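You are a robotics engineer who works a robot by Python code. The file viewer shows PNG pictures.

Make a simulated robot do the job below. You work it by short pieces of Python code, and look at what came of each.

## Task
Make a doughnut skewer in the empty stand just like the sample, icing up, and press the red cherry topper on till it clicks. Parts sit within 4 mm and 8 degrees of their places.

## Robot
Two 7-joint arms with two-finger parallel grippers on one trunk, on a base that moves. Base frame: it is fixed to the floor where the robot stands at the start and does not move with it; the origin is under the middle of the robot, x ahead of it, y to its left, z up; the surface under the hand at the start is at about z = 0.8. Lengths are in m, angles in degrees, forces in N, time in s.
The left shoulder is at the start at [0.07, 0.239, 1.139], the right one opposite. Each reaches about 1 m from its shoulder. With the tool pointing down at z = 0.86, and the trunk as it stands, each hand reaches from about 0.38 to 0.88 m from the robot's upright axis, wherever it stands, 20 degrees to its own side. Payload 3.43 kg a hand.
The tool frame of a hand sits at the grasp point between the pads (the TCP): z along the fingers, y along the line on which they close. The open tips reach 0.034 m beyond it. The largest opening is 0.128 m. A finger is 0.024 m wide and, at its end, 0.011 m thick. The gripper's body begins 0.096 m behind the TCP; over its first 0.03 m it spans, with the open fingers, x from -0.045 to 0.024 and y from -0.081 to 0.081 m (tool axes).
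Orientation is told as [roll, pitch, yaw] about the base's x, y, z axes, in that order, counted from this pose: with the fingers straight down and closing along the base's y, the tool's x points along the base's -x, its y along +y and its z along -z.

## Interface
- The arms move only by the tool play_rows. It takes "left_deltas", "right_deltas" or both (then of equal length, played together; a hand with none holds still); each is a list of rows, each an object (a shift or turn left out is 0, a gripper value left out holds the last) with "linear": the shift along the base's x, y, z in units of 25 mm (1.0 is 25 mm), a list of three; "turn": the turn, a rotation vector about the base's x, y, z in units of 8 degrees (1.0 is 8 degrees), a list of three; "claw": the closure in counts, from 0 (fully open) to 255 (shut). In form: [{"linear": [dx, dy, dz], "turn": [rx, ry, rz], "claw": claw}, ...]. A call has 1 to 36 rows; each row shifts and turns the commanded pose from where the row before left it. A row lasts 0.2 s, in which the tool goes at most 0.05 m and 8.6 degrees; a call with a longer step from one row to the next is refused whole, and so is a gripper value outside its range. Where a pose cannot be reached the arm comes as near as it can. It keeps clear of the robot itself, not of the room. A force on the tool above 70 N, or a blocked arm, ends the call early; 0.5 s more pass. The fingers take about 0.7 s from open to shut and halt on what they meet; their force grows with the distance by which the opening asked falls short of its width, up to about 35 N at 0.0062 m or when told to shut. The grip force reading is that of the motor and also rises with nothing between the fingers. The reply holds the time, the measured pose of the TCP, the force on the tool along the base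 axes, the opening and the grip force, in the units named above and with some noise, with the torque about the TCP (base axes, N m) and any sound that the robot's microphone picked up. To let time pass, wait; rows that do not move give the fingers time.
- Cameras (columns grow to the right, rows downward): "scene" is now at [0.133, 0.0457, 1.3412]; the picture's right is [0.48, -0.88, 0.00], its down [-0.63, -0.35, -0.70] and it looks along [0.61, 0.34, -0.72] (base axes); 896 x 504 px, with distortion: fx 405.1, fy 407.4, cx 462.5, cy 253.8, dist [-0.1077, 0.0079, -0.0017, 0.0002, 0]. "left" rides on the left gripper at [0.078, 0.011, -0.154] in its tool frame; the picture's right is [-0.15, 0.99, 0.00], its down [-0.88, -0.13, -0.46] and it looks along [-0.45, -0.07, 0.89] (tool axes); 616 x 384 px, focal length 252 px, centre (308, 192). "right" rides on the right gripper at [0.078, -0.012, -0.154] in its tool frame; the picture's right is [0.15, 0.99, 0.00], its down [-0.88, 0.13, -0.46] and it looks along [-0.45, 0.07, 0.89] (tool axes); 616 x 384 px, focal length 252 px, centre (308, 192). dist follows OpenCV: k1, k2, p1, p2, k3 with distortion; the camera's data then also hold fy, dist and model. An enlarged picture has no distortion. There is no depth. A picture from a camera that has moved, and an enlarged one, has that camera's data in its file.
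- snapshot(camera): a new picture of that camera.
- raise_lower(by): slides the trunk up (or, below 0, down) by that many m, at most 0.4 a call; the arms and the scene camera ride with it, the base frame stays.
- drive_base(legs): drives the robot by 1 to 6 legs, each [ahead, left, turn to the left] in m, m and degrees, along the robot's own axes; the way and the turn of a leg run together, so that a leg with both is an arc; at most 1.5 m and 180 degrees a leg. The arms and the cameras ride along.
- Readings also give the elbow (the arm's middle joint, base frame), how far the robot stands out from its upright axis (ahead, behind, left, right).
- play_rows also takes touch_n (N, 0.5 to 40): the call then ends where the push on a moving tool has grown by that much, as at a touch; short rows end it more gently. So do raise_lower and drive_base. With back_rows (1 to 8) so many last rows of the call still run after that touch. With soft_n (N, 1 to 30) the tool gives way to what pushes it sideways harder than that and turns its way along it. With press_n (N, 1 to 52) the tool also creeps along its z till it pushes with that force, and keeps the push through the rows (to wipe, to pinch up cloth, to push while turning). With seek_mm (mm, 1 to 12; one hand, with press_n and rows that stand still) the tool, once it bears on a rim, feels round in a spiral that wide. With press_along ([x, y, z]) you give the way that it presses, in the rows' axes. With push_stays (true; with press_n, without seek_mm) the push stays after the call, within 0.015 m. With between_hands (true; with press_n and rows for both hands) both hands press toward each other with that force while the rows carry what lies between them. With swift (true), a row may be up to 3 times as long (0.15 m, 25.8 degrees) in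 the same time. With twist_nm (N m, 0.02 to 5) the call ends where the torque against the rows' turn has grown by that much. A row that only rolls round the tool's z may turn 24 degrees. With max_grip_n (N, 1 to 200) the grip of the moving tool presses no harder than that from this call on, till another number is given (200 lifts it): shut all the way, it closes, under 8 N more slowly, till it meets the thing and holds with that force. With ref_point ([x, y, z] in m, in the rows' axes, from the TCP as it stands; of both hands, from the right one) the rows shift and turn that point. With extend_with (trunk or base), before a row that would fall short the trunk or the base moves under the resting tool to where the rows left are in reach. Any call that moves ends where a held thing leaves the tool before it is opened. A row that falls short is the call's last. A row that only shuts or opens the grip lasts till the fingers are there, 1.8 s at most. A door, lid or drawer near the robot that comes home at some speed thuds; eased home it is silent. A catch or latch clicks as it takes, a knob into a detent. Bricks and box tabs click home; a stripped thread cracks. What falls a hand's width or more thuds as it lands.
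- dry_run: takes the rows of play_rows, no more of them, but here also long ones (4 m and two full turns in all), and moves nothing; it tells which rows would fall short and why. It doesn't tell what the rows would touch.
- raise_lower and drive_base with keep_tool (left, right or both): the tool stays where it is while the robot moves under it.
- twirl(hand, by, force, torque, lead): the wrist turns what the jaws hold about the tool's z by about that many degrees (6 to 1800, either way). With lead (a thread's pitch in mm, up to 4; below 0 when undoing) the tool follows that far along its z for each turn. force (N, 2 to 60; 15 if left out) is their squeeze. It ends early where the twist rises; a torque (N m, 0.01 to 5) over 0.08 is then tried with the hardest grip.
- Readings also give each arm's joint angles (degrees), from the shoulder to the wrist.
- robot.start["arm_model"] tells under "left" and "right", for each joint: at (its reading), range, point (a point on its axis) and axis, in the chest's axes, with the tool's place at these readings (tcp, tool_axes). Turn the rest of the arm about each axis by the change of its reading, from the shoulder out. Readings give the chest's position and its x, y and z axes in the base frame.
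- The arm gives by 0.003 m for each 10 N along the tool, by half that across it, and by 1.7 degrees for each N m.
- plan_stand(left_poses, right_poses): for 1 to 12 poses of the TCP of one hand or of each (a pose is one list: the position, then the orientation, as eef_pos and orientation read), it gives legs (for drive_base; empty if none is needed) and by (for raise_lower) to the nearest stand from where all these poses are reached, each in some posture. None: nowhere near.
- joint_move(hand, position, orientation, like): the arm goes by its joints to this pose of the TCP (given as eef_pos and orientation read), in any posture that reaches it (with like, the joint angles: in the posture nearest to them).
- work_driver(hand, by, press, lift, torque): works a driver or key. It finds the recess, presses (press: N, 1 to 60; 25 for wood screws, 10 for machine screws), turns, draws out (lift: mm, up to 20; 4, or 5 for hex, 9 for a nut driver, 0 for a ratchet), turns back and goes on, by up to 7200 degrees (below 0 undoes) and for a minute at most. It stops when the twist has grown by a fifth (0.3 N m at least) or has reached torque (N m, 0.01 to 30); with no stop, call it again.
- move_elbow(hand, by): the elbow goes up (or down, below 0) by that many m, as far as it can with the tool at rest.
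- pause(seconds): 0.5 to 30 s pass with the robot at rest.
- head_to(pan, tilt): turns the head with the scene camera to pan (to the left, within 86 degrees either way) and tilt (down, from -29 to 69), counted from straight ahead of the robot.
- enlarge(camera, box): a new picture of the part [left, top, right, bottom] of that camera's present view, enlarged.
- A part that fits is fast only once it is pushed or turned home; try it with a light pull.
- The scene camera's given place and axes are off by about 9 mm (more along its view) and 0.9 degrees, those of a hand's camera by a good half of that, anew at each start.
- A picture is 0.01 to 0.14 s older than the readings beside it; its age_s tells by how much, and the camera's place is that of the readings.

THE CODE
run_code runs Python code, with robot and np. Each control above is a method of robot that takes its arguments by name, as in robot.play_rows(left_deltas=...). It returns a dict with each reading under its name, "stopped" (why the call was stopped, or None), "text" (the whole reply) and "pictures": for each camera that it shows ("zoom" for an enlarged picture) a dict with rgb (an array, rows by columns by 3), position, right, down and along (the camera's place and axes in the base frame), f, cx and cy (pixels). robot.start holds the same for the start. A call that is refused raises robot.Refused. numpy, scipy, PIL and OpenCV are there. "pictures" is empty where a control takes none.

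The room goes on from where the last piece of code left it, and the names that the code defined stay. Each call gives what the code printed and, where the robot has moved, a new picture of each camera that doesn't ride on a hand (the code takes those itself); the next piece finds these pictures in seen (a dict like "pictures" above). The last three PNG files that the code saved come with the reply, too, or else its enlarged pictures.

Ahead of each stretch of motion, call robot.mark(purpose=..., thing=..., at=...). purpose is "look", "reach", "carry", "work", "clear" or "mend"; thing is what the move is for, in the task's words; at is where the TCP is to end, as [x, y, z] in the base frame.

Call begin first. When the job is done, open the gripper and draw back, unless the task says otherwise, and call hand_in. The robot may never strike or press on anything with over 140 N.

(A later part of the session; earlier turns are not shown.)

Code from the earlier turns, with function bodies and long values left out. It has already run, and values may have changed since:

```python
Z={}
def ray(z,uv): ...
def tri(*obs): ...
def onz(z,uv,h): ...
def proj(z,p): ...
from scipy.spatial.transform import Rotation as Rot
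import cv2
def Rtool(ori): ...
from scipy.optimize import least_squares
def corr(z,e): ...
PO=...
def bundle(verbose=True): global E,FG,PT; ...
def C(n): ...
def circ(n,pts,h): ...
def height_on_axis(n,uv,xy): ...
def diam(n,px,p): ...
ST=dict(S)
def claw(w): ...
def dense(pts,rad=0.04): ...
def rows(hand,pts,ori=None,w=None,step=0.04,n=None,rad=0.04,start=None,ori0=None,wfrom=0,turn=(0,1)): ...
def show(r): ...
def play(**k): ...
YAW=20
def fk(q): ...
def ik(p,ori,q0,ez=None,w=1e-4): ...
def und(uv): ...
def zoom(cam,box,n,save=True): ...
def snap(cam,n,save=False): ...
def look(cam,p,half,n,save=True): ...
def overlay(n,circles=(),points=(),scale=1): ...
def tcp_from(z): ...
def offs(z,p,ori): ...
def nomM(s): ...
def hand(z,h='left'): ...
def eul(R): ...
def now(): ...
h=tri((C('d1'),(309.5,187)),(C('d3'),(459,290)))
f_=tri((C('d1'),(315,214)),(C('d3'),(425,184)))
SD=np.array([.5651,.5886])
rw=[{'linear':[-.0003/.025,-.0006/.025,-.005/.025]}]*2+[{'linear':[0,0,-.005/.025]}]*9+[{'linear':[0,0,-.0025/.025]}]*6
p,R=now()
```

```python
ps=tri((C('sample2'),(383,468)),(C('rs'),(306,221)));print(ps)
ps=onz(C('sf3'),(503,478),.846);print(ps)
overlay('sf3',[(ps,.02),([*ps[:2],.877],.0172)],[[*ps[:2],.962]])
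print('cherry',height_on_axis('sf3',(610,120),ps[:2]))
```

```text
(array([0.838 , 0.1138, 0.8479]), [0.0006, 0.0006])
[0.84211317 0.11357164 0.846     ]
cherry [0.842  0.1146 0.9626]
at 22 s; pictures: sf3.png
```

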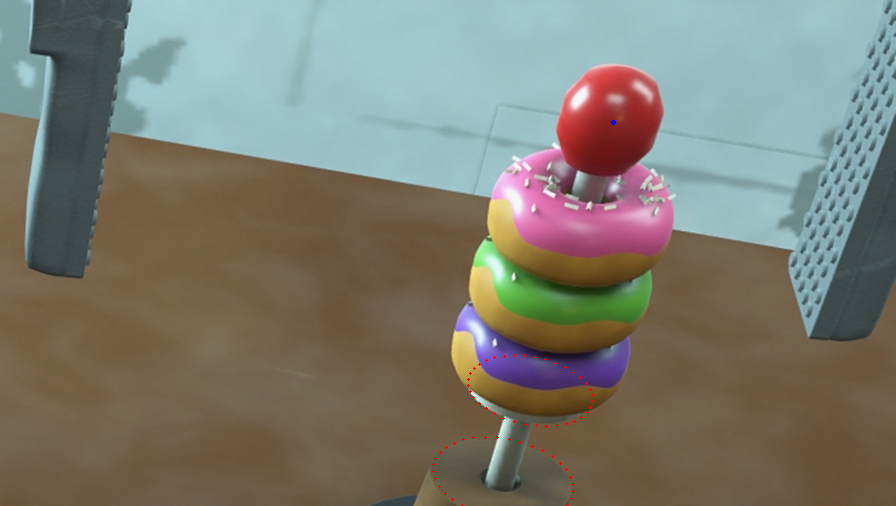

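```python
TH=np.linspace(0,2*np.pi,48,endpoint=False);DIR=np.stack([np.cos(TH),np.sin(TH)],1)
def blob(n,p,thr=95):
    rgb=Z[n]['rgb'];lab=cv2.cvtColor(rgb,cv2.COLOR_RGB2LAB).astype(float)
    c=C(n);uv=proj(c,p);rad=.031*c['f']/((p-c['position'])@c['along'])*1.15
    yy,xx=np.mgrid[:rgb.shape[0],:rgb.shape[1]];dd=np.hypot(xx-uv[0],yy-uv[1])
    m=np.where(dd<rad,cv2.GC_PR_BGD,cv2.GC_BGD).astype(np.uint8)
    hull=cv2.convexHull(proj(c,torus(np.r_[p,.0245,.01])).astype(np.int32))
    cv2.fillConvexPoly(m,hull,int(cv2.GC_PR_FGD))
    cv2.fillConvexPoly(m,cv2.convexHull(proj(c,torus(np.r_[p,.020,.008])).astype(np.int32)),int(cv2.GC_FGD))
    m[dd<rad*.22]=cv2.GC_PR_BGD
    cv2.grabCut(np.ascontiguousarray(rgb),m,None,np.zeros((1,65)),np.zeros((1,65)),3,cv2.GC_INIT_WITH_MASK)
    m=cv2.morphologyEx(((m==1)|(m==3)).astype(np.uint8),cv2.MORPH_OPEN,cv2.getStructuringElement(cv2.MORPH_ELLIPSE,(15,15)))
    return np.argwhere(m)[:,::-1]
def torus(x):
    u,v=np.meshgrid(np.linspace(0,2*np.pi,72,endpoint=False),np.linspace(-np.pi/2,np.pi/2,25));a=.009
    r=x[3]-a+a*np.cos(v)
    return (np.stack([r*np.cos(u),r*np.sin(u),x[4]*np.sin(v)],-1)+x[:3]).reshape(-1,3)
DN={}
for k,vs in dict(purple=['a2','r1','tray','l3'],green=['a2','r1','tray'],pink=['a3','r2','tray']).items():
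    p0=np.r_[PT[k][:2],.815]
    sup={n:(blob(n,p0)@DIR.T).max(0)+.5 for n in vs};cs={n:C(n) for n in vs}
    s=least_squares(lambda x:np.concatenate([(proj(cs[n],torus(x))@DIR.T).max(0)-sup[n] for n in vs]),np.r_[p0,.0245,.01],x_scale=.001,loss='soft_l1')
    DN[k]=s.x;print(k,np.round(s.x,4),np.round(np.abs(s.fun).reshape(len(vs),-1).mean(1),1))
```

```text
purple [0.5281 0.1401 0.8179 0.0238 0.0119] [0.9 1.  1.1 0.7]
green [0.5834 0.2238 0.8155 0.024  0.0136] [0.4 0.5 0.6]
pink [0.5638 0.3327 0.8155 0.024  0.013 ] [0.4 0.6 0.7]
at 22 s; pictures: none, as the robot has not moved
```

```python
robot.mark(purpose='clear',thing='skewer',at=[p[0],p[1],1.015])
rw=[{'claw':claw(.03)}]+rows('left',[[p[0],p[1],1.015]],start=p,w=.068,step=.03)
r=play(left_deltas=rw)
p,R=now()
look('left',[*SD,.92],.04,'f1');overlay('f1',[([*SD,.88],.0172)],[[*SD,.962]])
look('scene',[*SD,.91],.065,'f2');overlay('f2',[([*SD,.88],.0172),(PT['stand'],.02)],[[*SD,.962]])
for n in('f1','f2'):print(proj(C(n),[*SD,.962]),proj(C(n),[*SD,.88]))
```

```text
{'time': 24.4, 'stopped': None, 'left_eef_pos': [0.5644, 0.5881, 1.013], 'left_orientation': [0.0, -0.1, 20.0], 'left_ft_force': [0.5, -0.4, 0.2], 'left_ft_torque': [-0.01, -0.03, 0.02], 'left_width': 0.0681, 'left_finger_force': 0.1}
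   left joints allow a turn about the tool's z of : [200.0, -130.0]
true [0.5632 0.5874 1.0136] [ 0.08 -0.08 20.01] reading-true [ 1.2  0.7 -0.6]
[311.80391194 264.40245452] [305.10312558 140.40179943]
[401.97589684  81.1129511 ] [478.87530641 347.87192317]
at 24 s; pictures: scene, f1.png, f2.png
```

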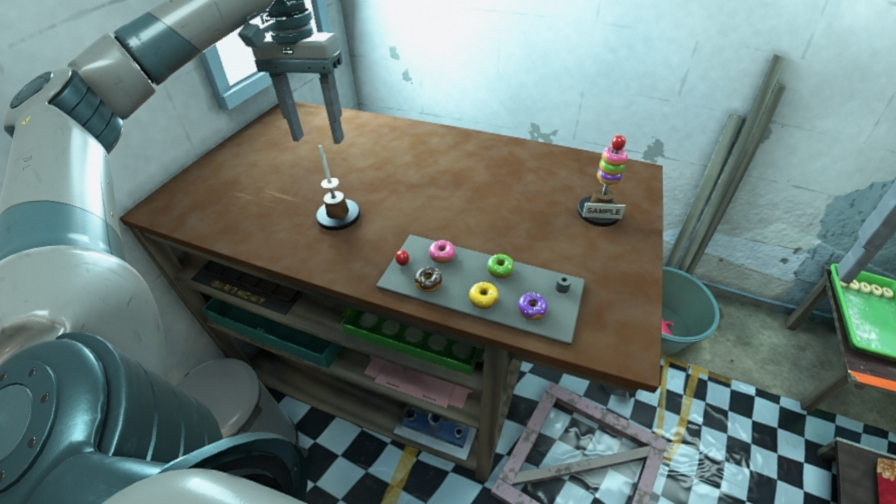

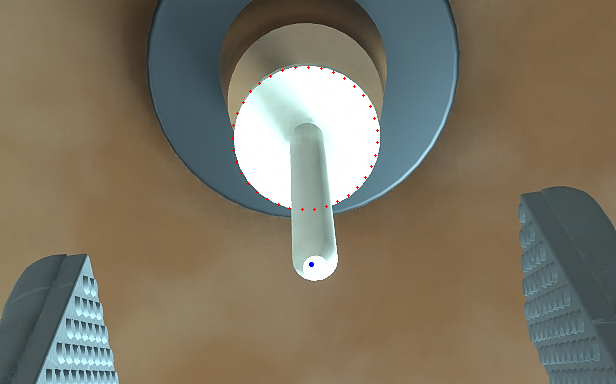

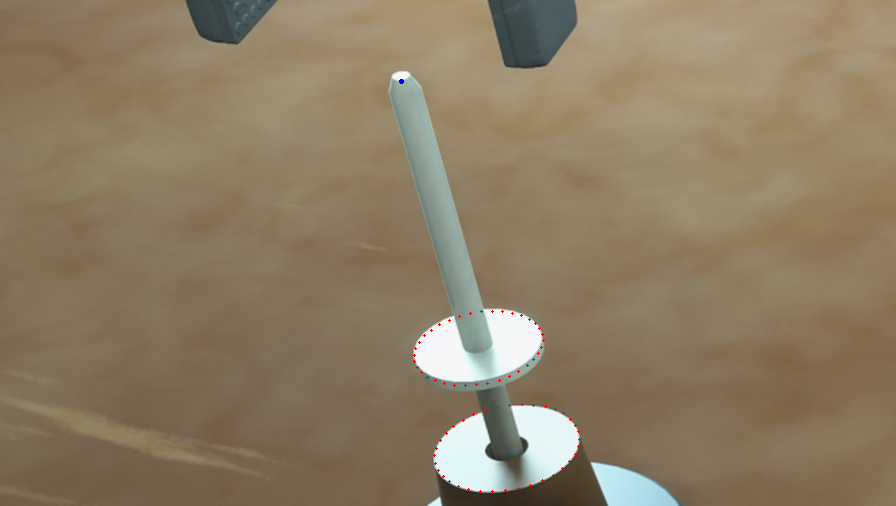

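```python
TIP,e=tri((C('f1'),(316,268)),(C('f2'),(400.5,76)));print(TIP,e,tri((C('f1'),(307,140)),(C('f2'),(479,345))))
def est():
    p,R=hand(snap('left','t'));return (p+np.array(ST['left_eef_pos']))/2
g=np.r_[DN['purple'][:2],.843]
robot.mark(purpose='reach',thing='purple doughnut',at=g.tolist())
s0=est()
rw=rows('left',[[s0[0]-.006,s0[1]-.09,s0[2]],[*g[:2],.92],g],start=s0,ori=[0,0,YAW],rad=[.04,.035],step=.038)
print(len(rw),robot.dry_run(left_deltas=rw)['text'])
r=play(left_deltas=rw)
p,R=now()
look('left',DN['purple'][:3],.045,'g1');overlay('g1',[([*g[:2],.815],.024)],[p+R@[0,0,p[2]-.815]])
look('scene',DN['purple'][:3],.05,'g2');overlay('g2',[([*g[:2],.815],.024)],[p+R@[0,0,p[2]-.815]])
```

```text
[0.5654 0.5893 0.963 ] [0.0002, 0.0002] (array([0.5651, 0.5888, 0.8807]), [0.0004, 0.0004])
17 every row is in reach
{'time': 29.1, 'stopped': None, 'left_eef_pos': [0.5278, 0.1423, 0.845], 'left_orientation': [0.2, -0.1, 20.0], 'left_ft_force': [0.1, -0.9, 0.6], 'left_ft_torque': [0.01, 0.0, -0.03], 'left_width': 0.0681, 'left_finger_force': 0.0}
   left joints allow a turn about the tool's z of : [270.0, -70.0]
true [0.5283 0.1394 0.8439] [ 0.05 -0.04 19.93] reading-true [-0.5  2.9  1.1]
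at 29 s; pictures: scene, g1.png, g2.png
```

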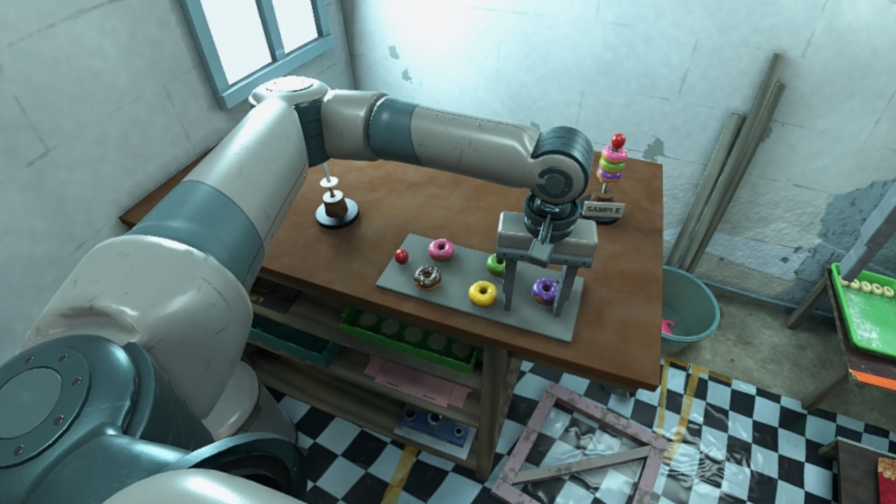

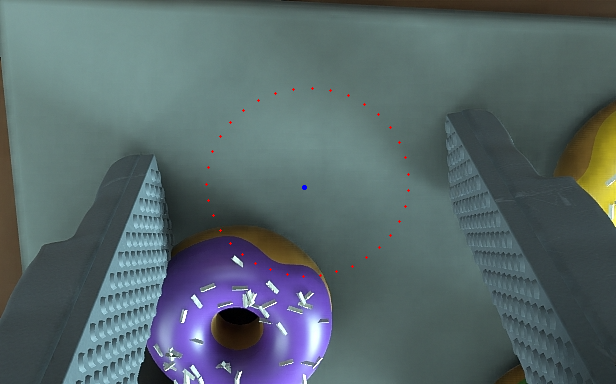

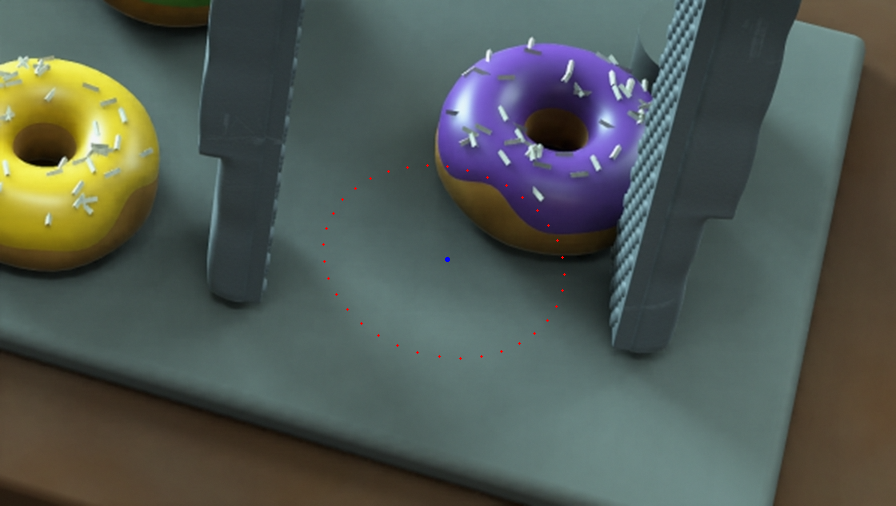

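```python
print(r['text'])
pp,e=tri((C('g1'),(238,320)),(C('g2'),(556,140)));print(pp,e)
snap('left','g0',True)
z=zoom('scene',[370,205,600,350],'tray2');overlay('tray2',[([*PT[k][:2],.815],.024) for k in('yellow','green','pink')],[PT[k] for k in('cherry','c1','c3','c4')])
print(np.round(s0+np.cumsum([x['linear'] for x in rw],0)*.025,3)[-8:])
```

```text
time: 29.1
left_eef_pos: [0.5278, 0.1423, 0.845]
left_orientation: [0.2, -0.1, 20.0]
left_ft_force: [0.1, -0.9, 0.6]
left_ft_torque: [0.01, 0.0, -0.03]
left_width: 0.0681
left_finger_force: 0.0
left_joint angles: [84.6, 36.2, -91.3, 116.0, 83.9, -88.0, 100.0]
left_elbow: [0.4349, 0.4647, 1.0977]
right_eef_pos: [0.5191, -0.243, 1.1005]
right_orientation: [0.0, 0.1, 0.0]
right_ft_force: [-0.1, 0.1, 0.4]
right_ft_torque: [-0.01, -0.02, 0.0]
right_width: 0.1281
right_finger_force: 0.2
right_joint angles: [110.5, 47.0, -84.0, 111.6, -68.9, 103.9, -112.1]
right_elbow: [0.3637, -0.5296, 1.2512]
left joints allow a turn about the tool's z of: [270.0, -70.0]
trunk travel left (down, up): [-0.617, 0.323]
robot x, y, heading: [0.0034, -0.0012, -0.2]
stands out: [0.576, 0.299, 0.533, 0.604]
chest position: [0.0051, -0.0012, 1.1328]
chest axes: [[1.0, 0.0, -0.0041], [0.0, 1.0, 0.0003], [0.0041, -0.0003, 1.0]]
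head pan, tilt: [28.8, 45.6]
[0.5659 0.1306 0.8178] [0.0003, 0.0003]
[[0.539 0.268 0.953]
 [0.536 0.231 0.944]
 [0.533 0.195 0.934]
 [0.53  0.159 0.923]
 [0.528 0.14  0.892]
 [0.528 0.14  0.865]
 [0.528 0.14  0.848]
 [0.528 0.14  0.843]]
at 29 s; pictures: g0.png, tray2.png
```

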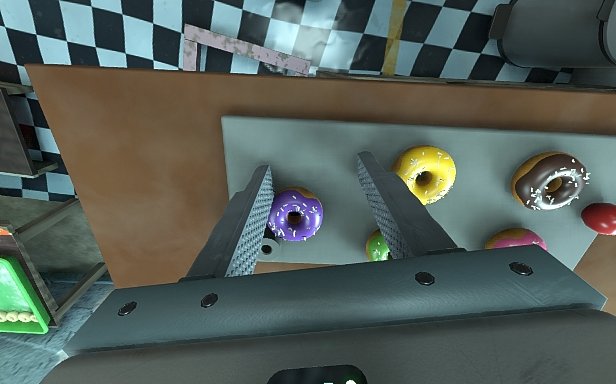

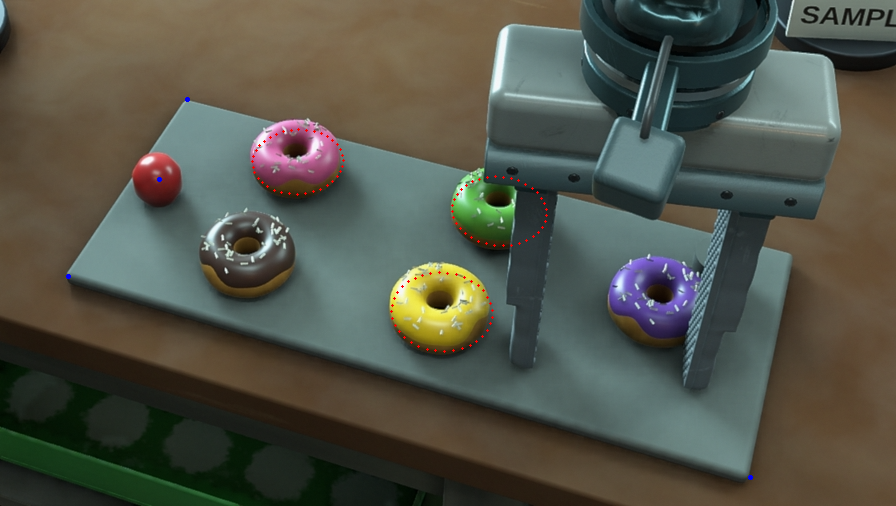

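```python
def clearance(p0,yaw0,rw,w,obst):
    P=np.r_[[p0],p0+np.cumsum([x['linear'] for x in rw],0)*.025];Y=np.r_[yaw0,yaw0+np.cumsum([x['turn'][2] for x in rw])*8]
    out=[]
    for q,y in zip(P,np.radians(Y)):
        f=np.array([np.cos(y),np.sin(y)]);l=np.array([-f[1],f[0]]);row=[]
        for c,rad in obst:
            d=np.array(c)-q[:2];a=max(abs(d@f)-.012,0);b=max(abs(abs(d@l)-w/2-.0055)-.0055,0);row.append(np.hypot(a,b)-rad)
        out.append(row)
    return np.round(np.array(out)*1000)
g=np.array([.5659,.1306,.843])
rw=rows('left',[[.531,.128,.8435],g],start=p,ori=[0,0,0],w=.074,n=10,rad=.012,turn=(0,.6))
print(clearance(p,20,rw,.074,[(g[:2],.024),([.597,.112],.0125),(PT['yellow'][:2],.024),(PT['green'][:2],.024)]).T,[round(x['turn'][2]*8,1) for x in rw])
```

```text
[[ 2.  3.  7. 12. 14. 13. 12. 12. 13. 13. 13.]
 [31. 32. 33. 34. 32. 30. 26. 21. 17. 15. 14.]
 [ 9. 11. 15. 20. 22. 24. 27. 31. 34. 35. 36.]
 [45. 45. 43. 40. 35. 29. 26. 23. 22. 21. 21.]] [-1.1, -2.7, -4.3, -4.8, -4.8, -2.3, -0.0, -0.0, -0.0, -0.0]
at 29 s; pictures: none, as the robot has not moved
```

```python
robot.mark(purpose='mend',thing='purple doughnut',at=g.tolist())
r=play(left_deltas=rw)
p,R=now()
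c=np.r_[g[:2],.815]
look('left',c,.045,'g1');overlay('g1',[(c,.024)],[p+R@[0,0,p[2]-.815]])
look('scene',c,.05,'g2');overlay('g2',[(c,.024)],[p+R@[0,0,p[2]-.815]])
```

```text
{'time': 31.4, 'stopped': None, 'left_eef_pos': [0.5657, 0.1306, 0.8433], 'left_orientation': [0.0, 0.3, 0.2], 'left_ft_force': [0.1, -0.1, 0.1], 'left_ft_torque': [-0.02, -0.01, 0.03], 'left_width': 0.0743, 'left_finger_force': 0.0}
   left joints allow a turn about the tool's z of : [240.0, -100.0]
true [0.5644 0.1317 0.8419] [-0.02  0.25  0.29] reading-true [ 1.3 -1.1  1.4]
at 31 s; pictures: scene, g1.png, g2.png
```

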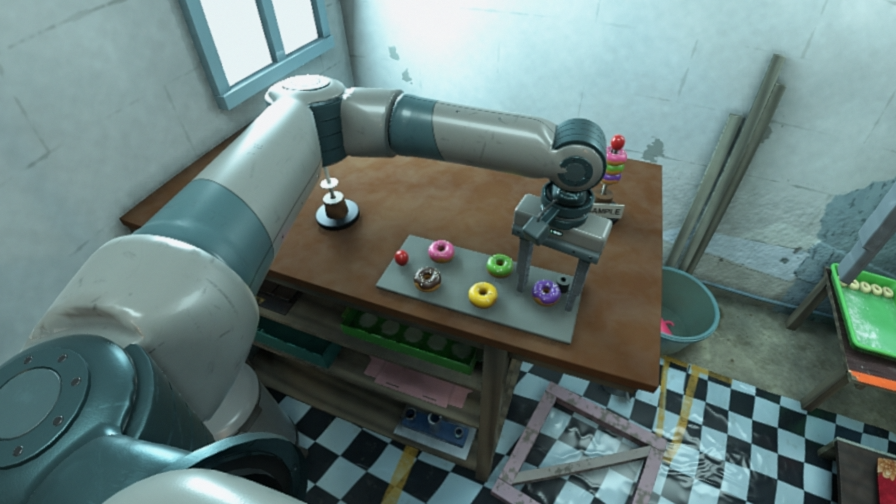

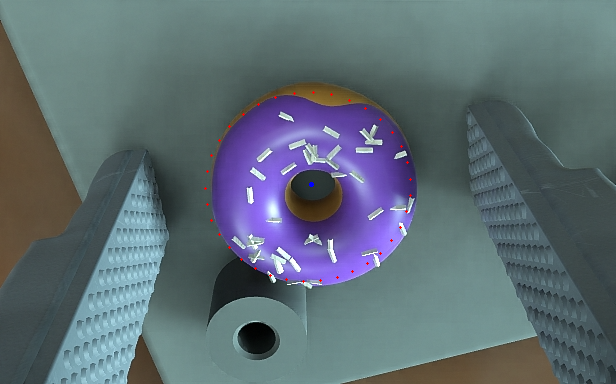

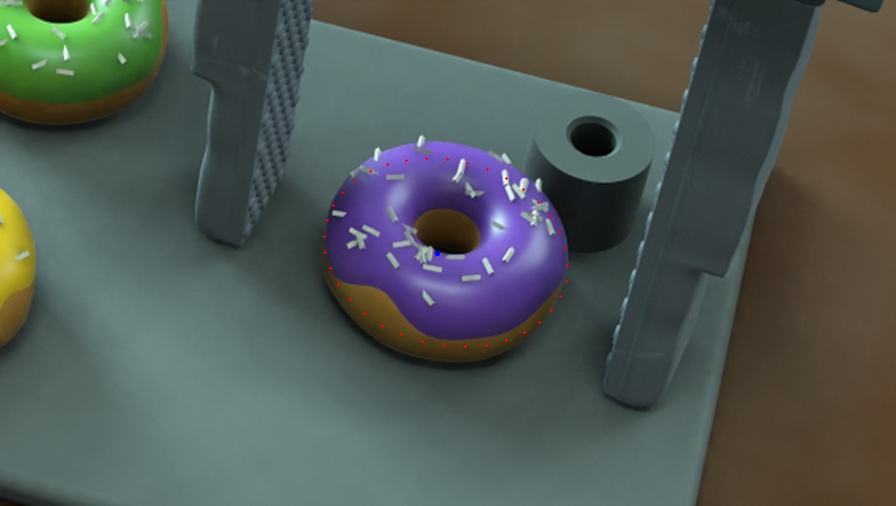

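```python
robot.mark(purpose='reach',thing='purple doughnut',at=g.tolist())
r=play(left_deltas=[{'claw':255}],max_grip_n=9)
p,R=now()
def fit_dn(vs,p0,fix=None):
    sup={n:(blob(n,p0)@DIR.T).max(0)+.5 for n in vs};cs={n:C(n) for n in vs}
    s=least_squares(lambda x:np.concatenate([(proj(cs[n],torus(np.r_[x,.024,.0125]))@DIR.T).max(0)-sup[n] for n in vs]),p0,x_scale=.001,loss='cauchy')
    return s.x
c=p+R@[0,0,p[2]-.815]
look('left',c,.04,'g1');overlay('g1',[(c,.024),(c,.0065)],[c])
look('scene',c,.05,'g2');overlay('g2',[(c,.024)],[c])
```

```text
{'time': 34.5, 'stopped': None, 'left_eef_pos': [0.5658, 0.1306, 0.8437], 'left_orientation': [0.2, 0.3, 0.3], 'left_ft_force': [0.4, -1.1, -0.6], 'left_ft_torque': [0.02, 0.02, 0.04], 'left_width': 0.0405, 'left_finger_force': 5.8}
   left_mean force : [-0.23, -0.06, -0.07]
   right_mean force : [-0.12, 0.0, 0.1]
   left joints allow a turn about the tool's z of : [240.0, -100.0]
true [0.5662 0.1309 0.8435] [0.17 0.24 0.3 ] reading-true [-0.4 -0.3  0.2]
at 35 s; pictures: scene, g1.png, g2.png
```

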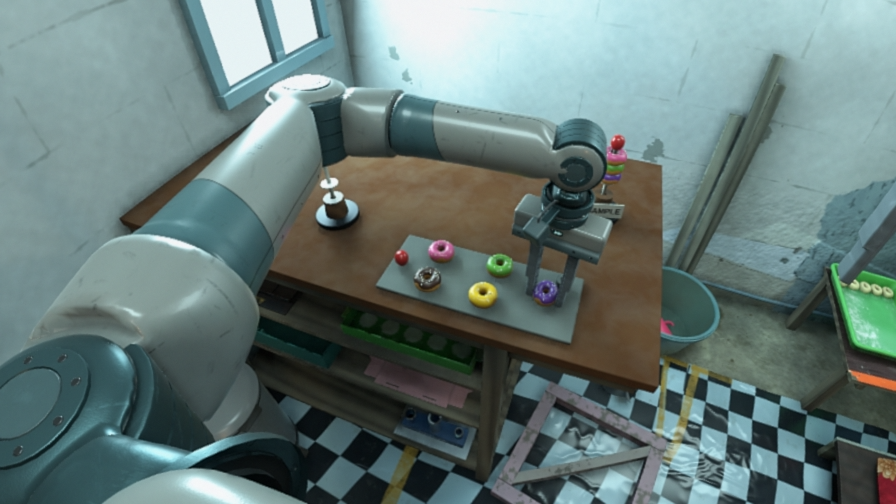

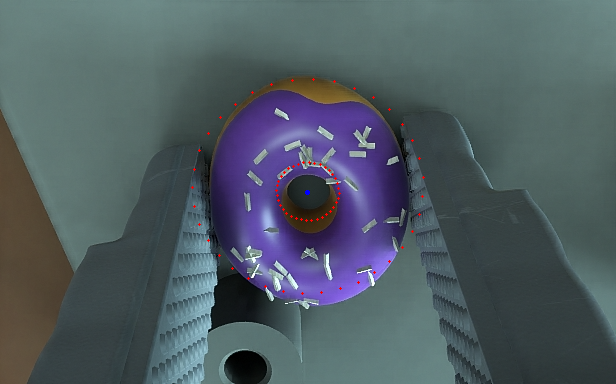

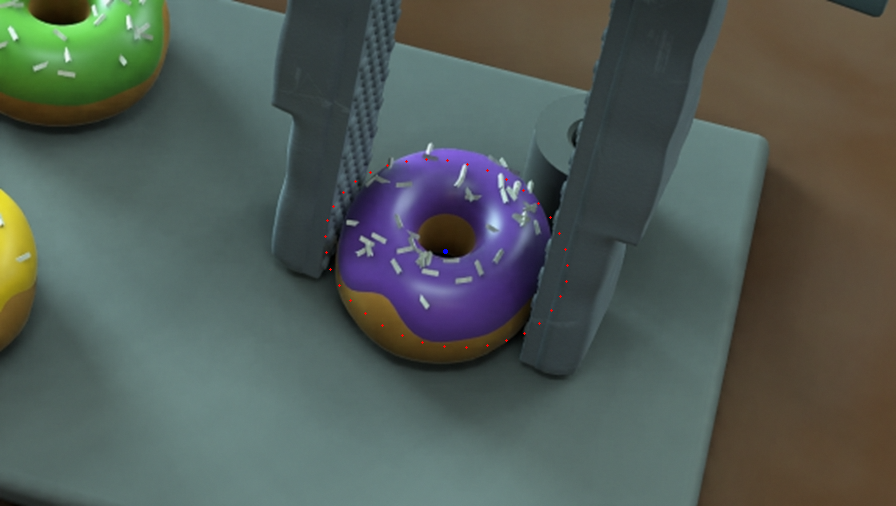

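```python
r=play(left_deltas=[{'claw':claw(.0437)},{'claw':claw(.0437)}],max_grip_n=4)
p,R=now()
look('left',c,.04,'g1');overlay('g1',[(c,.024),(c,.0065)],[c])
```

```text
{'time': 35.2, 'stopped': None, 'left_eef_pos': [0.5653, 0.1309, 0.8429], 'left_orientation': [-0.2, 0.3, 0.3], 'left_ft_force': [0.2, 0.1, -0.3], 'left_ft_torque': [0.0, 0.0, 0.01], 'left_width': 0.0435, 'left_finger_force': 1.7}
   left_mean force : [0.19, -0.37, 0.03]
   right_mean force : [0.3, -0.05, 0.38]
   left joints allow a turn about the tool's z of : [240.0, -100.0]
true [0.5656 0.1298 0.8424] [-0.17  0.19  0.23] reading-true [-0.3  1.1  0.5]
at 35 s; pictures: scene, g1.png
```

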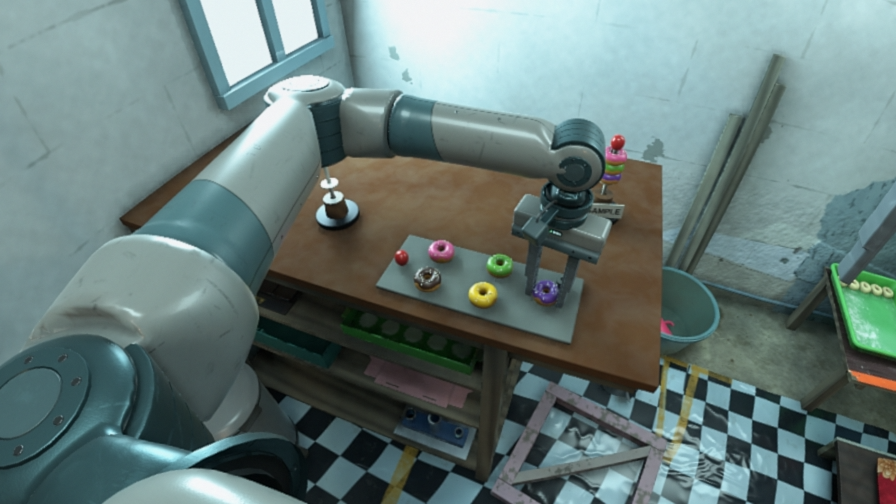

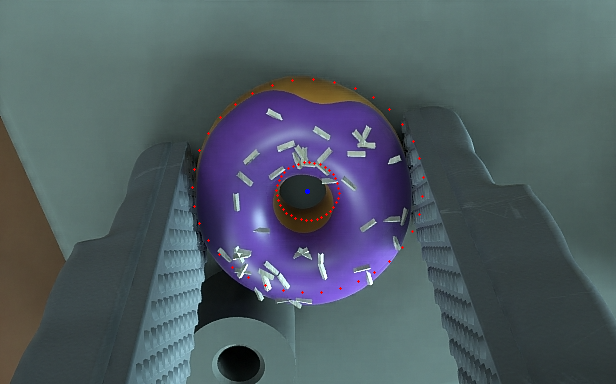

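```python
def rows(hand,pts,ori=None,w=None,step=0.034,n=None,rad=0.04,start=None,wfrom=0,turn=(0,1),acc=3.5,dec=5):
    p0=np.array(ST[hand+'_eef_pos'] if start is None else start)
    D=dense([p0]+list(pts),rad);L=np.r_[0,np.cumsum(np.linalg.norm(np.diff(D,axis=0),axis=1))]
    if n is None: n=max(2,int(np.ceil(L[-1]/step+(acc+dec)/2)))
    k=np.arange(n);v=np.minimum(1,np.minimum((k+.5)/acc,(n-1-k+.5)/dec));s=np.r_[0,np.cumsum(v)]/v.sum()
    Pp=np.stack([np.interp(s*L[-1],L,D[:,j]) for j in range(3)],1)
    rv=np.zeros(3)
    if ori is not None:
        rv=(Rot.from_euler('xyz',ori,degrees=True)*Rot.from_euler('xyz',ST[hand+'_orientation'],degrees=True).inv()).as_rotvec(degrees=True)
    st=np.clip((s-turn[0])/(turn[1]-turn[0]),0,1)
    out=[]
    for i in range(n):
        r={'linear':((Pp[i+1]-Pp[i])/.025).tolist(),'turn':(rv*(st[i+1]-st[i])/8).tolist()}
        if w is not None and i>=wfrom: r['claw']=claw(w)
        out.append(r)
    return out
def hover_pics(dz):
    global p,R
    p,R=now();c=p+R@[0,0,dz]
    look('left',c,.04,'h1');overlay('h1',[(c,.0235),(c,.0065)],[c,TIP])
    look('scene',c+[0,0,-.015],.04,'h2');overlay('h2',[(c,.0235)],[c,TIP])
    print('c',np.round(c,4),'TIP',TIP,[np.round(proj(C(n),np.array([c,TIP]))).tolist() for n in('h1','h2')])
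robot.mark(purpose='carry',thing='purple doughnut onto the skewer',at=[*TIP[:2],.92])
s0=est();DZ=p[2]-.815
rw=rows('left',[[s0[0]-.002,s0[1]+.002,.91],[TIP[0],TIP[1]-.12,1.035],[*TIP[:2],1.02]],start=s0,ori=[0,0,YAW],rad=[.04,.06],turn=(.15,.9))
print(len(rw),robot.dry_run(left_deltas=rw)['text'])
r=play(left_deltas=rw)
hover_pics(DZ)
```

```text
21 every row is in reach
{'time': 40.6, 'stopped': None, 'left_eef_pos': [0.5684, 0.5901, 1.0202], 'left_orientation': [0.1, 0.2, 19.7], 'left_ft_force': [0.1, 0.0, 0.1], 'left_ft_torque': [-0.02, 0.03, -0.01], 'left_width': 0.0434, 'left_finger_force': 1.7}
   left joints allow a turn about the tool's z of : [200.0, -140.0]
true [0.5668 0.5906 1.0204] [ 0.23 -0.03 19.78] reading-true [ 1.6 -0.5 -0.2]
c [0.5668 0.5907 0.993 ] TIP [0.5654 0.5893 0.963 ] [[[308.0, 192.0], [301.0, 136.0]], [[426.0, 171.0], [474.0, 340.0]]]
at 41 s; pictures: scene, h1.png, h2.png
```

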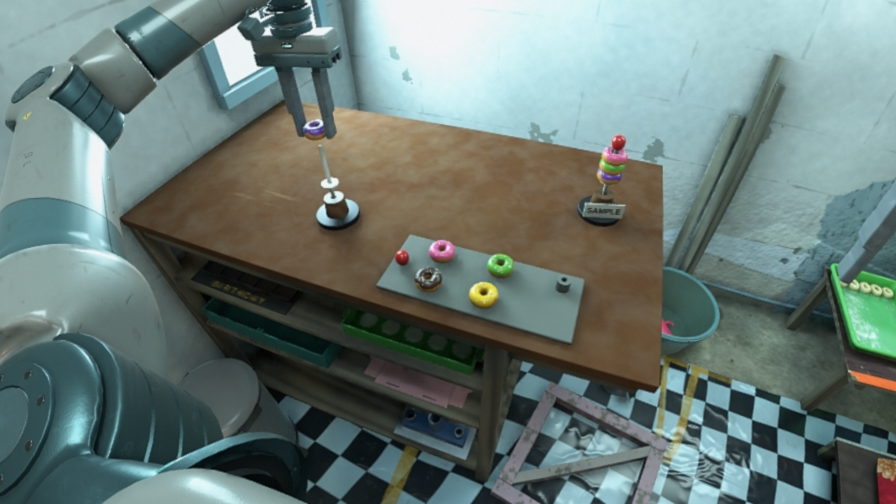

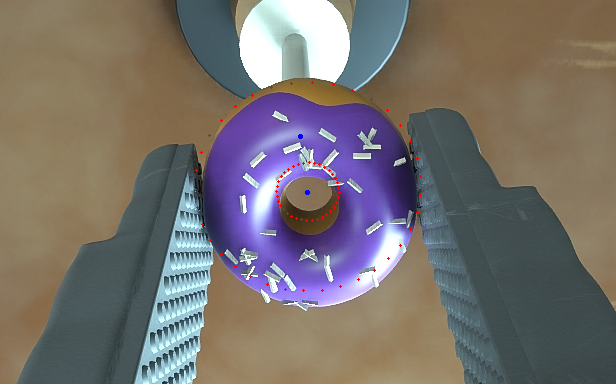

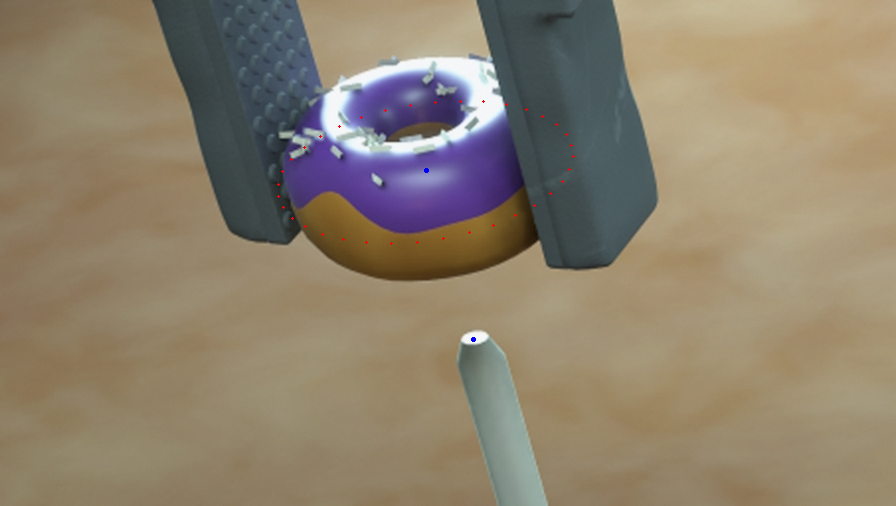

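```python
def descend(dxy,dz,first=2,st=.005):
    n=int(np.ceil(dz/st));return [{'linear':[dxy[0]/first/.025 if i<first else 0,dxy[1]/first/.025 if i<first else 0,-dz/n/.025]} for i in range(n)]
r=play(left_deltas=descend([-.0014,-.0015],p[2]-.9183),touch_n=3)
p,R=now();c=p+R@[0,0,DZ]
look('left',c,.04,'h1');overlay('h1',[(c,.0235)],[TIP])
look('scene',c+[0,0,.01],.06,'h2');overlay('h2',[(c,.0235)],[TIP])
```

```text
{'time': 45.3, 'stopped': None, 'left_eef_pos': [0.5641, 0.5882, 0.9179], 'left_orientation': [0.1, 0.1, 19.8], 'left_ft_force': [0.8, -0.8, 3.1], 'left_ft_torque': [0.0, -0.01, 0.03], 'left_width': 0.0438, 'left_finger_force': 1.3}
   left joints allow a turn about the tool's z of : [200.0, -130.0]
true [0.5641 0.5888 0.9186] [ 0.15  0.13 19.9 ] reading-true [ 0.  -0.6 -0.7]
at 45 s; pictures: scene, h1.png, h2.png
```

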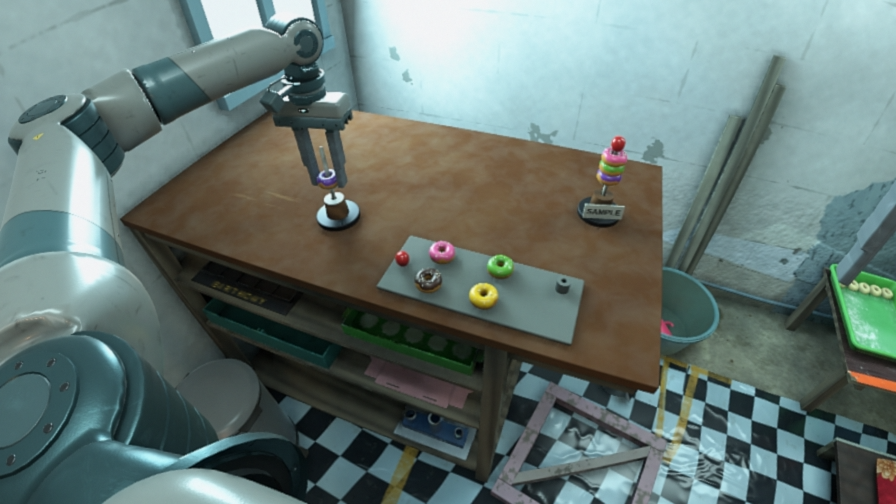

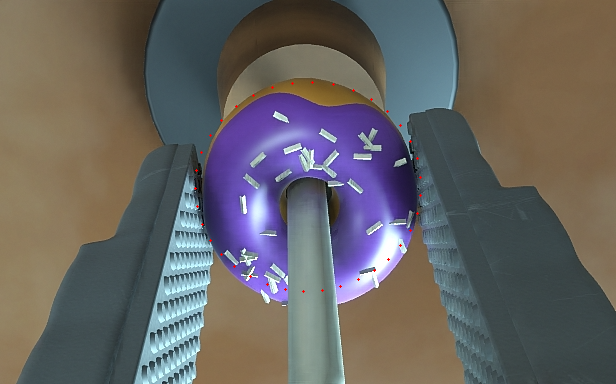

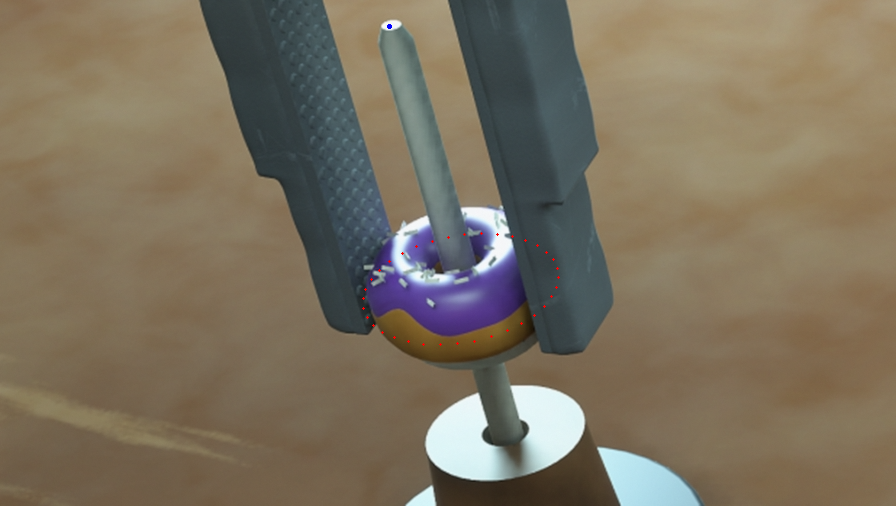

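```python
def release_up(w=.072,z=1.018):
    robot.mark(purpose='clear',thing=THING,at=[p[0],p[1],z])
    return play(left_deltas=[{'claw':claw(w)}]+rows('left',[[p[0],p[1],z]],start=p,w=w,step=.03,acc=3,dec=2))
def goto_over(xy,z=.885,w=.072,yaw=None):
    s0=est()
    rw=rows('left',[[s0[0]+(xy[0]-s0[0])*.2,s0[1]-.08,s0[2]+.004],[xy[0],xy[1]+.01,z+.035],[*xy,z]],start=s0,ori=[0,0,YAW if yaw is None else yaw],w=w,rad=[.03,.04],step=.032,acc=3,dec=6)
    t=robot.dry_run(left_deltas=rw)['text'];assert 'every row' in t,t
    return play(left_deltas=rw)
def grasp_pics(c,rad=.0235):
    global p,R
    p,R=now();a=p+R@[0,0,p[2]-c[2]]
    look('left',c,.045,'g1');overlay('g1',[(c,rad)],[a])
    look('scene',c+[0,0,.01],.05,'g2');overlay('g2',[(c,rad)],[a])
THING='purple doughnut'
r=release_up()
if r['stopped'] is None:
    THING='green doughnut';g=np.r_[DN['green'][:2],.843]
    robot.mark(purpose='reach',thing=THING,at=g.tolist())
    r=goto_over(g[:2]);grasp_pics(np.r_[g[:2],.815])
```

```text
{'time': 47.4, 'stopped': None, 'left_eef_pos': [0.5634, 0.5892, 1.0162], 'left_orientation': [0.0, 0.2, 19.7], 'left_ft_force': [-0.6, -0.3, -0.3], 'left_ft_torque': [-0.01, 0.02, -0.02], 'left_width': 0.0719, 'left_finger_force': 0.0}
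   left joints allow a turn about the tool's z of : [200.0, -130.0]
{'time': 52.2, 'stopped': None, 'left_eef_pos': [0.5831, 0.2248, 0.8853], 'left_orientation': [0.3, -0.2, 20.0], 'left_ft_force': [-0.2, 0.2, 0.6], 'left_ft_torque': [0.01, 0.01, -0.02], 'left_width': 0.0719, 'left_finger_force': 0.1}
   left joints allow a turn about the tool's z of : [250.0, -90.0]
true [0.5842 0.2251 0.8849] [ 0.15 -0.19 19.85] reading-true [-1.1 -0.3  0.4]
at 52 s; pictures: scene, g1.png, g2.png
```

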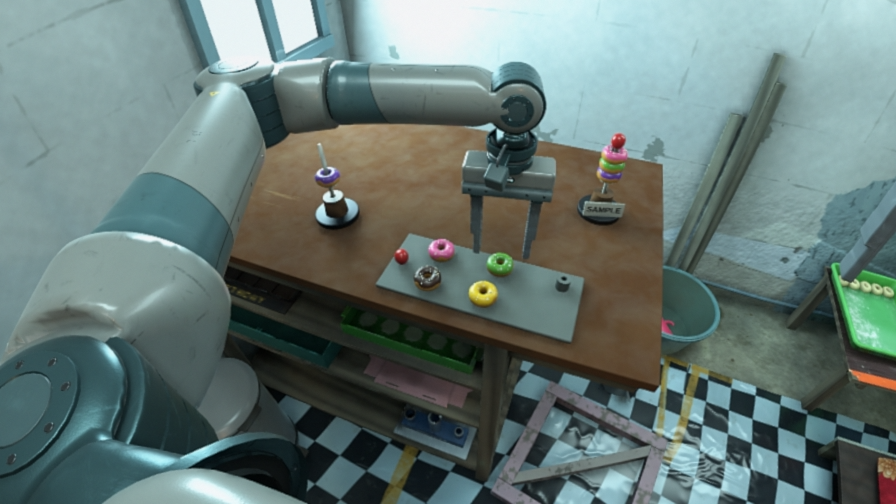

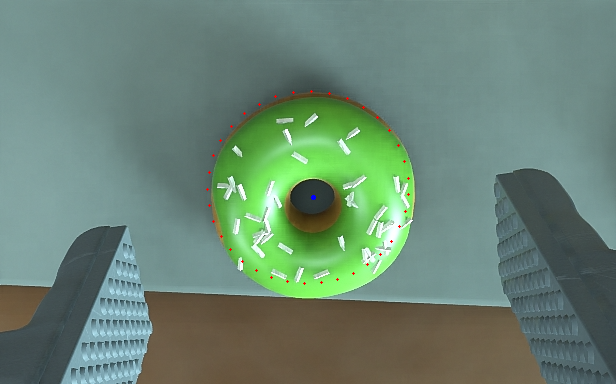

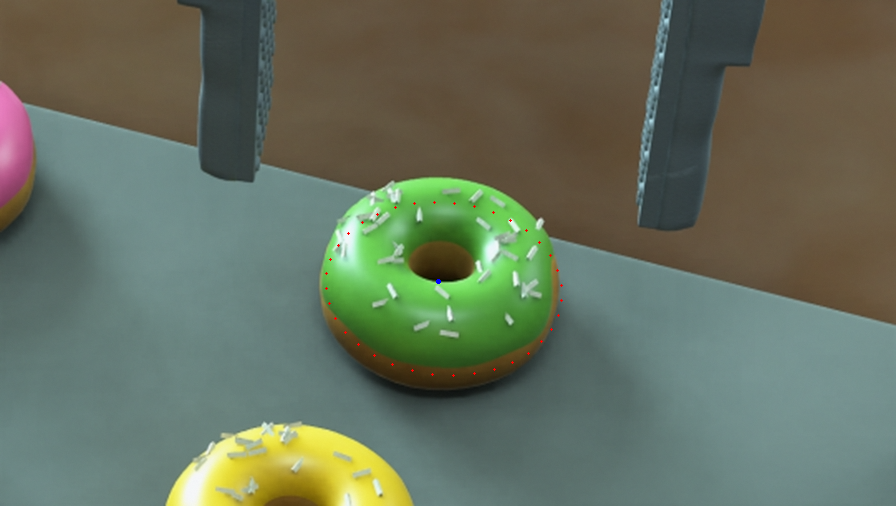

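```python
r=play(left_deltas=rows('left',[[p[0],p[1],.8425]],start=p,step=.014,acc=2,dec=3))
if r['stopped'] is None:
    r=play(left_deltas=[{'claw':claw(.0435)}],max_grip_n=4)
grasp_pics(np.r_[.5842,.2248,.815])
```

```text
{'time': 53.8, 'stopped': None, 'left_eef_pos': [0.5844, 0.2247, 0.8433], 'left_orientation': [0.4, -0.2, 20.0], 'left_ft_force': [-0.2, 0.7, -1.1], 'left_ft_torque': [-0.04, 0.02, 0.0], 'left_width': 0.0719, 'left_finger_force': 0.1}
   left joints allow a turn about the tool's z of : [250.0, -90.0]
{'time': 57.0, 'stopped': 'stopped in row 1 (left hand): the held thing left the tool; the commanded pose is now the measured one', 'left_eef_pos': [0.5844, 0.2252, 0.843], 'left_orientation': [0.2, -0.3, 20.0], 'left_ft_force': [0.5, -0.3, 0.9], 'left_ft_torque': [-0.03, 0.04, 0.01], 'left_width': 0.0435, 'left_finger_force': 0.7}
   left_mean force : [0.19, -0.06, 0.43]
   right_mean force : [-0.01, 0.01, -0.05]
   left joints allow a turn about the tool's z of : [250.0, -90.0]
   stopped in row 1 (left hand) : the held thing left the tool; the commanded pose is now the measured one
true [0.5837 0.2255 0.8423] [ 0.08 -0.35 19.95] reading-true [ 0.7 -0.3  0.7]
at 57 s; pictures: scene, g1.png, g2.png
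```

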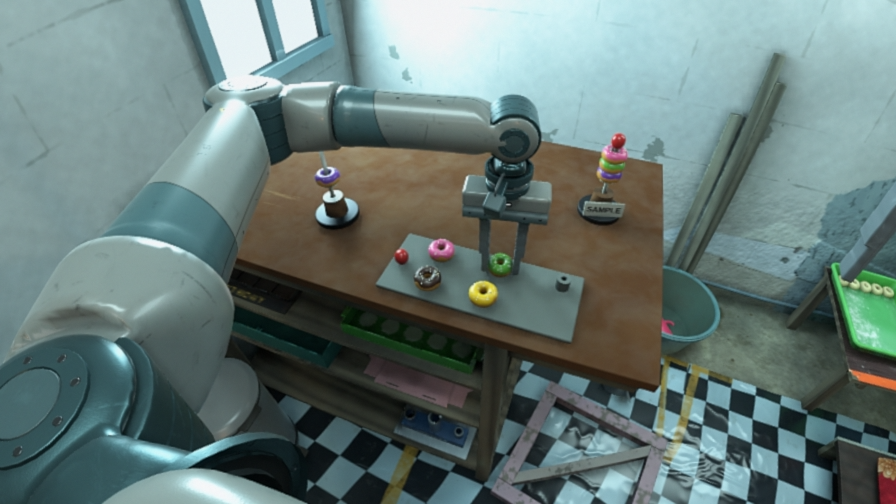

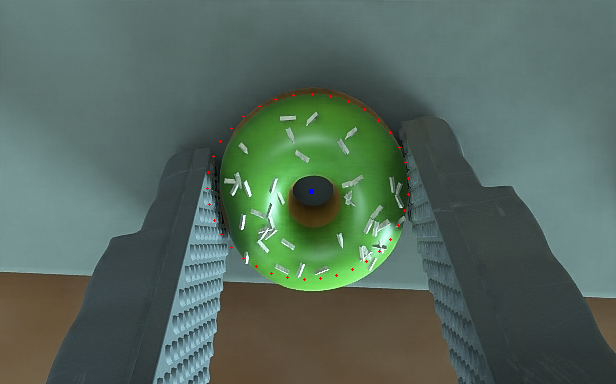

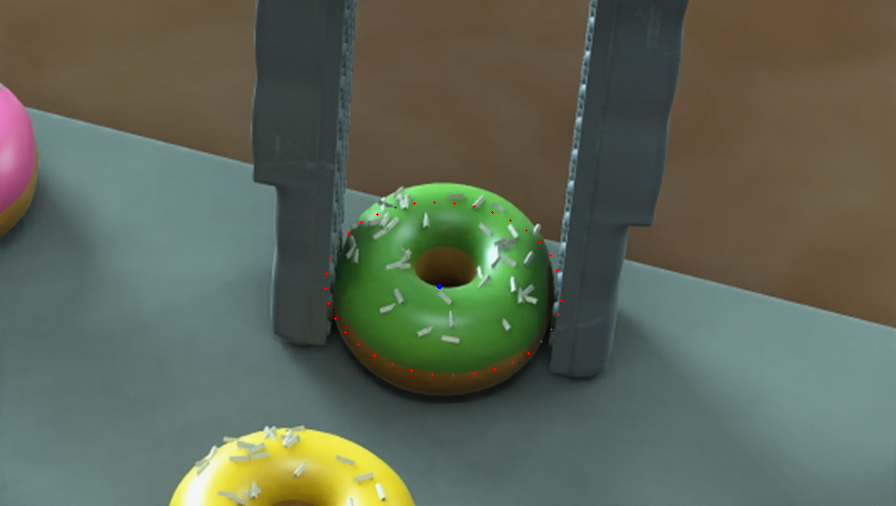

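```python
r=play(left_deltas=[{'claw':claw(.040)}],max_grip_n=4.5)
grasp_pics(np.r_[.5842,.2248,.815])
```

```text
{'time': 58.2, 'stopped': None, 'left_eef_pos': [0.5843, 0.2252, 0.8433], 'left_orientation': [0.3, -0.1, 20.0], 'left_ft_force': [0.5, -1.0, 0.5], 'left_ft_torque': [-0.01, 0.01, -0.03], 'left_width': 0.0398, 'left_finger_force': 3.4}
   left_mean force : [-0.2, -0.01, -0.05]
   right_mean force : [0.06, -0.27, -0.06]
   left joints allow a turn about the tool's z of : [250.0, -90.0]
true [0.5843 0.2261 0.8423] [ 0.3  -0.16 19.92] reading-true [-0.  -0.9  1. ]
at 58 s; pictures: scene, g1.png, g2.png
```

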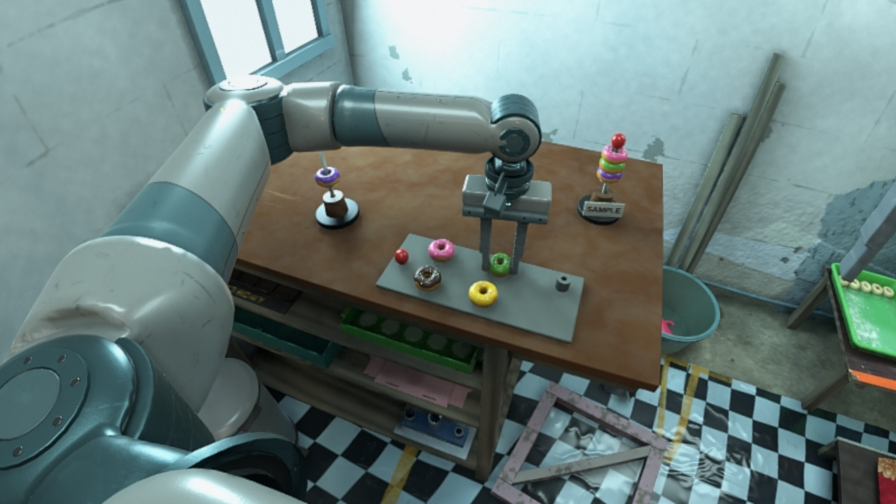

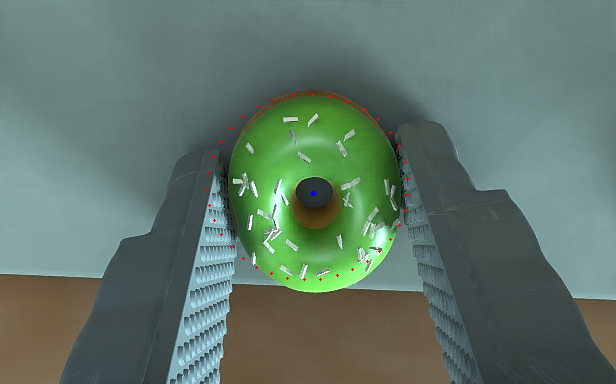

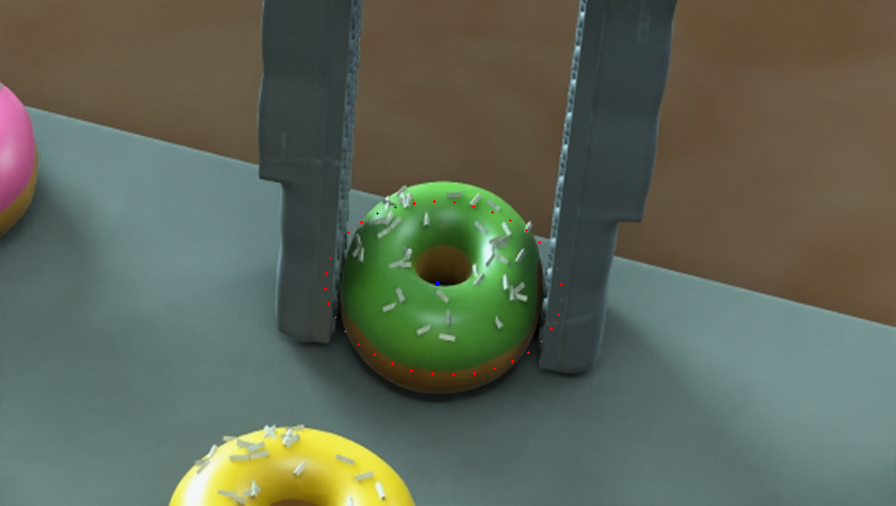

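```python
def carry(z=1.02,zend=.94):
    robot.mark(purpose='carry',thing=THING+' onto the skewer',at=[*TIP[:2],zend])
    s0=est()
    rw=rows('left',[[s0[0],s0[1],.92],[TIP[0]+(s0[0]-TIP[0])*.4,TIP[1]-.11,z+.015],[TIP[0]-.0008,TIP[1]-.0008,z]],start=s0,ori=[0,0,YAW],rad=[.04,.06],turn=(.15,.9),step=.032)
    t=robot.dry_run(left_deltas=rw)['text'];assert 'every row' in t,t
    return play(left_deltas=rw)
DZ=p[2]-.815
r=carry(zend=.94);hover_pics(DZ)
```

```text
{'time': 58.9, 'stopped': 'stopped in row 2 (left hand): the held thing left the tool; the commanded pose is now the measured one', 'left_eef_pos': [0.5844, 0.225, 0.8486], 'left_orientation': [0.3, -0.1, 20.0], 'left_ft_force': [0.2, -0.4, 0.1], 'left_ft_torque': [0.0, -0.01, 0.0], 'left_width': 0.04, 'left_finger_force': 2.1}
   left joints allow a turn about the tool's z of : [250.0, -90.0]
   stopped in row 2 (left hand) : the held thing left the tool; the commanded pose is now the measured one
true [0.5833 0.2238 0.849 ] [ 0.19 -0.15 19.91] reading-true [ 1.1  1.2 -0.4]
c [0.5833 0.2239 0.8217] TIP [0.5654 0.5893 0.963 ] [[[308.0, 192.0], [3927.0, 1265.0]], [[453.0, 187.0], [-1638.0, -1170.0]]]
at 59 s; pictures: scene, h1.png, h2.png
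```

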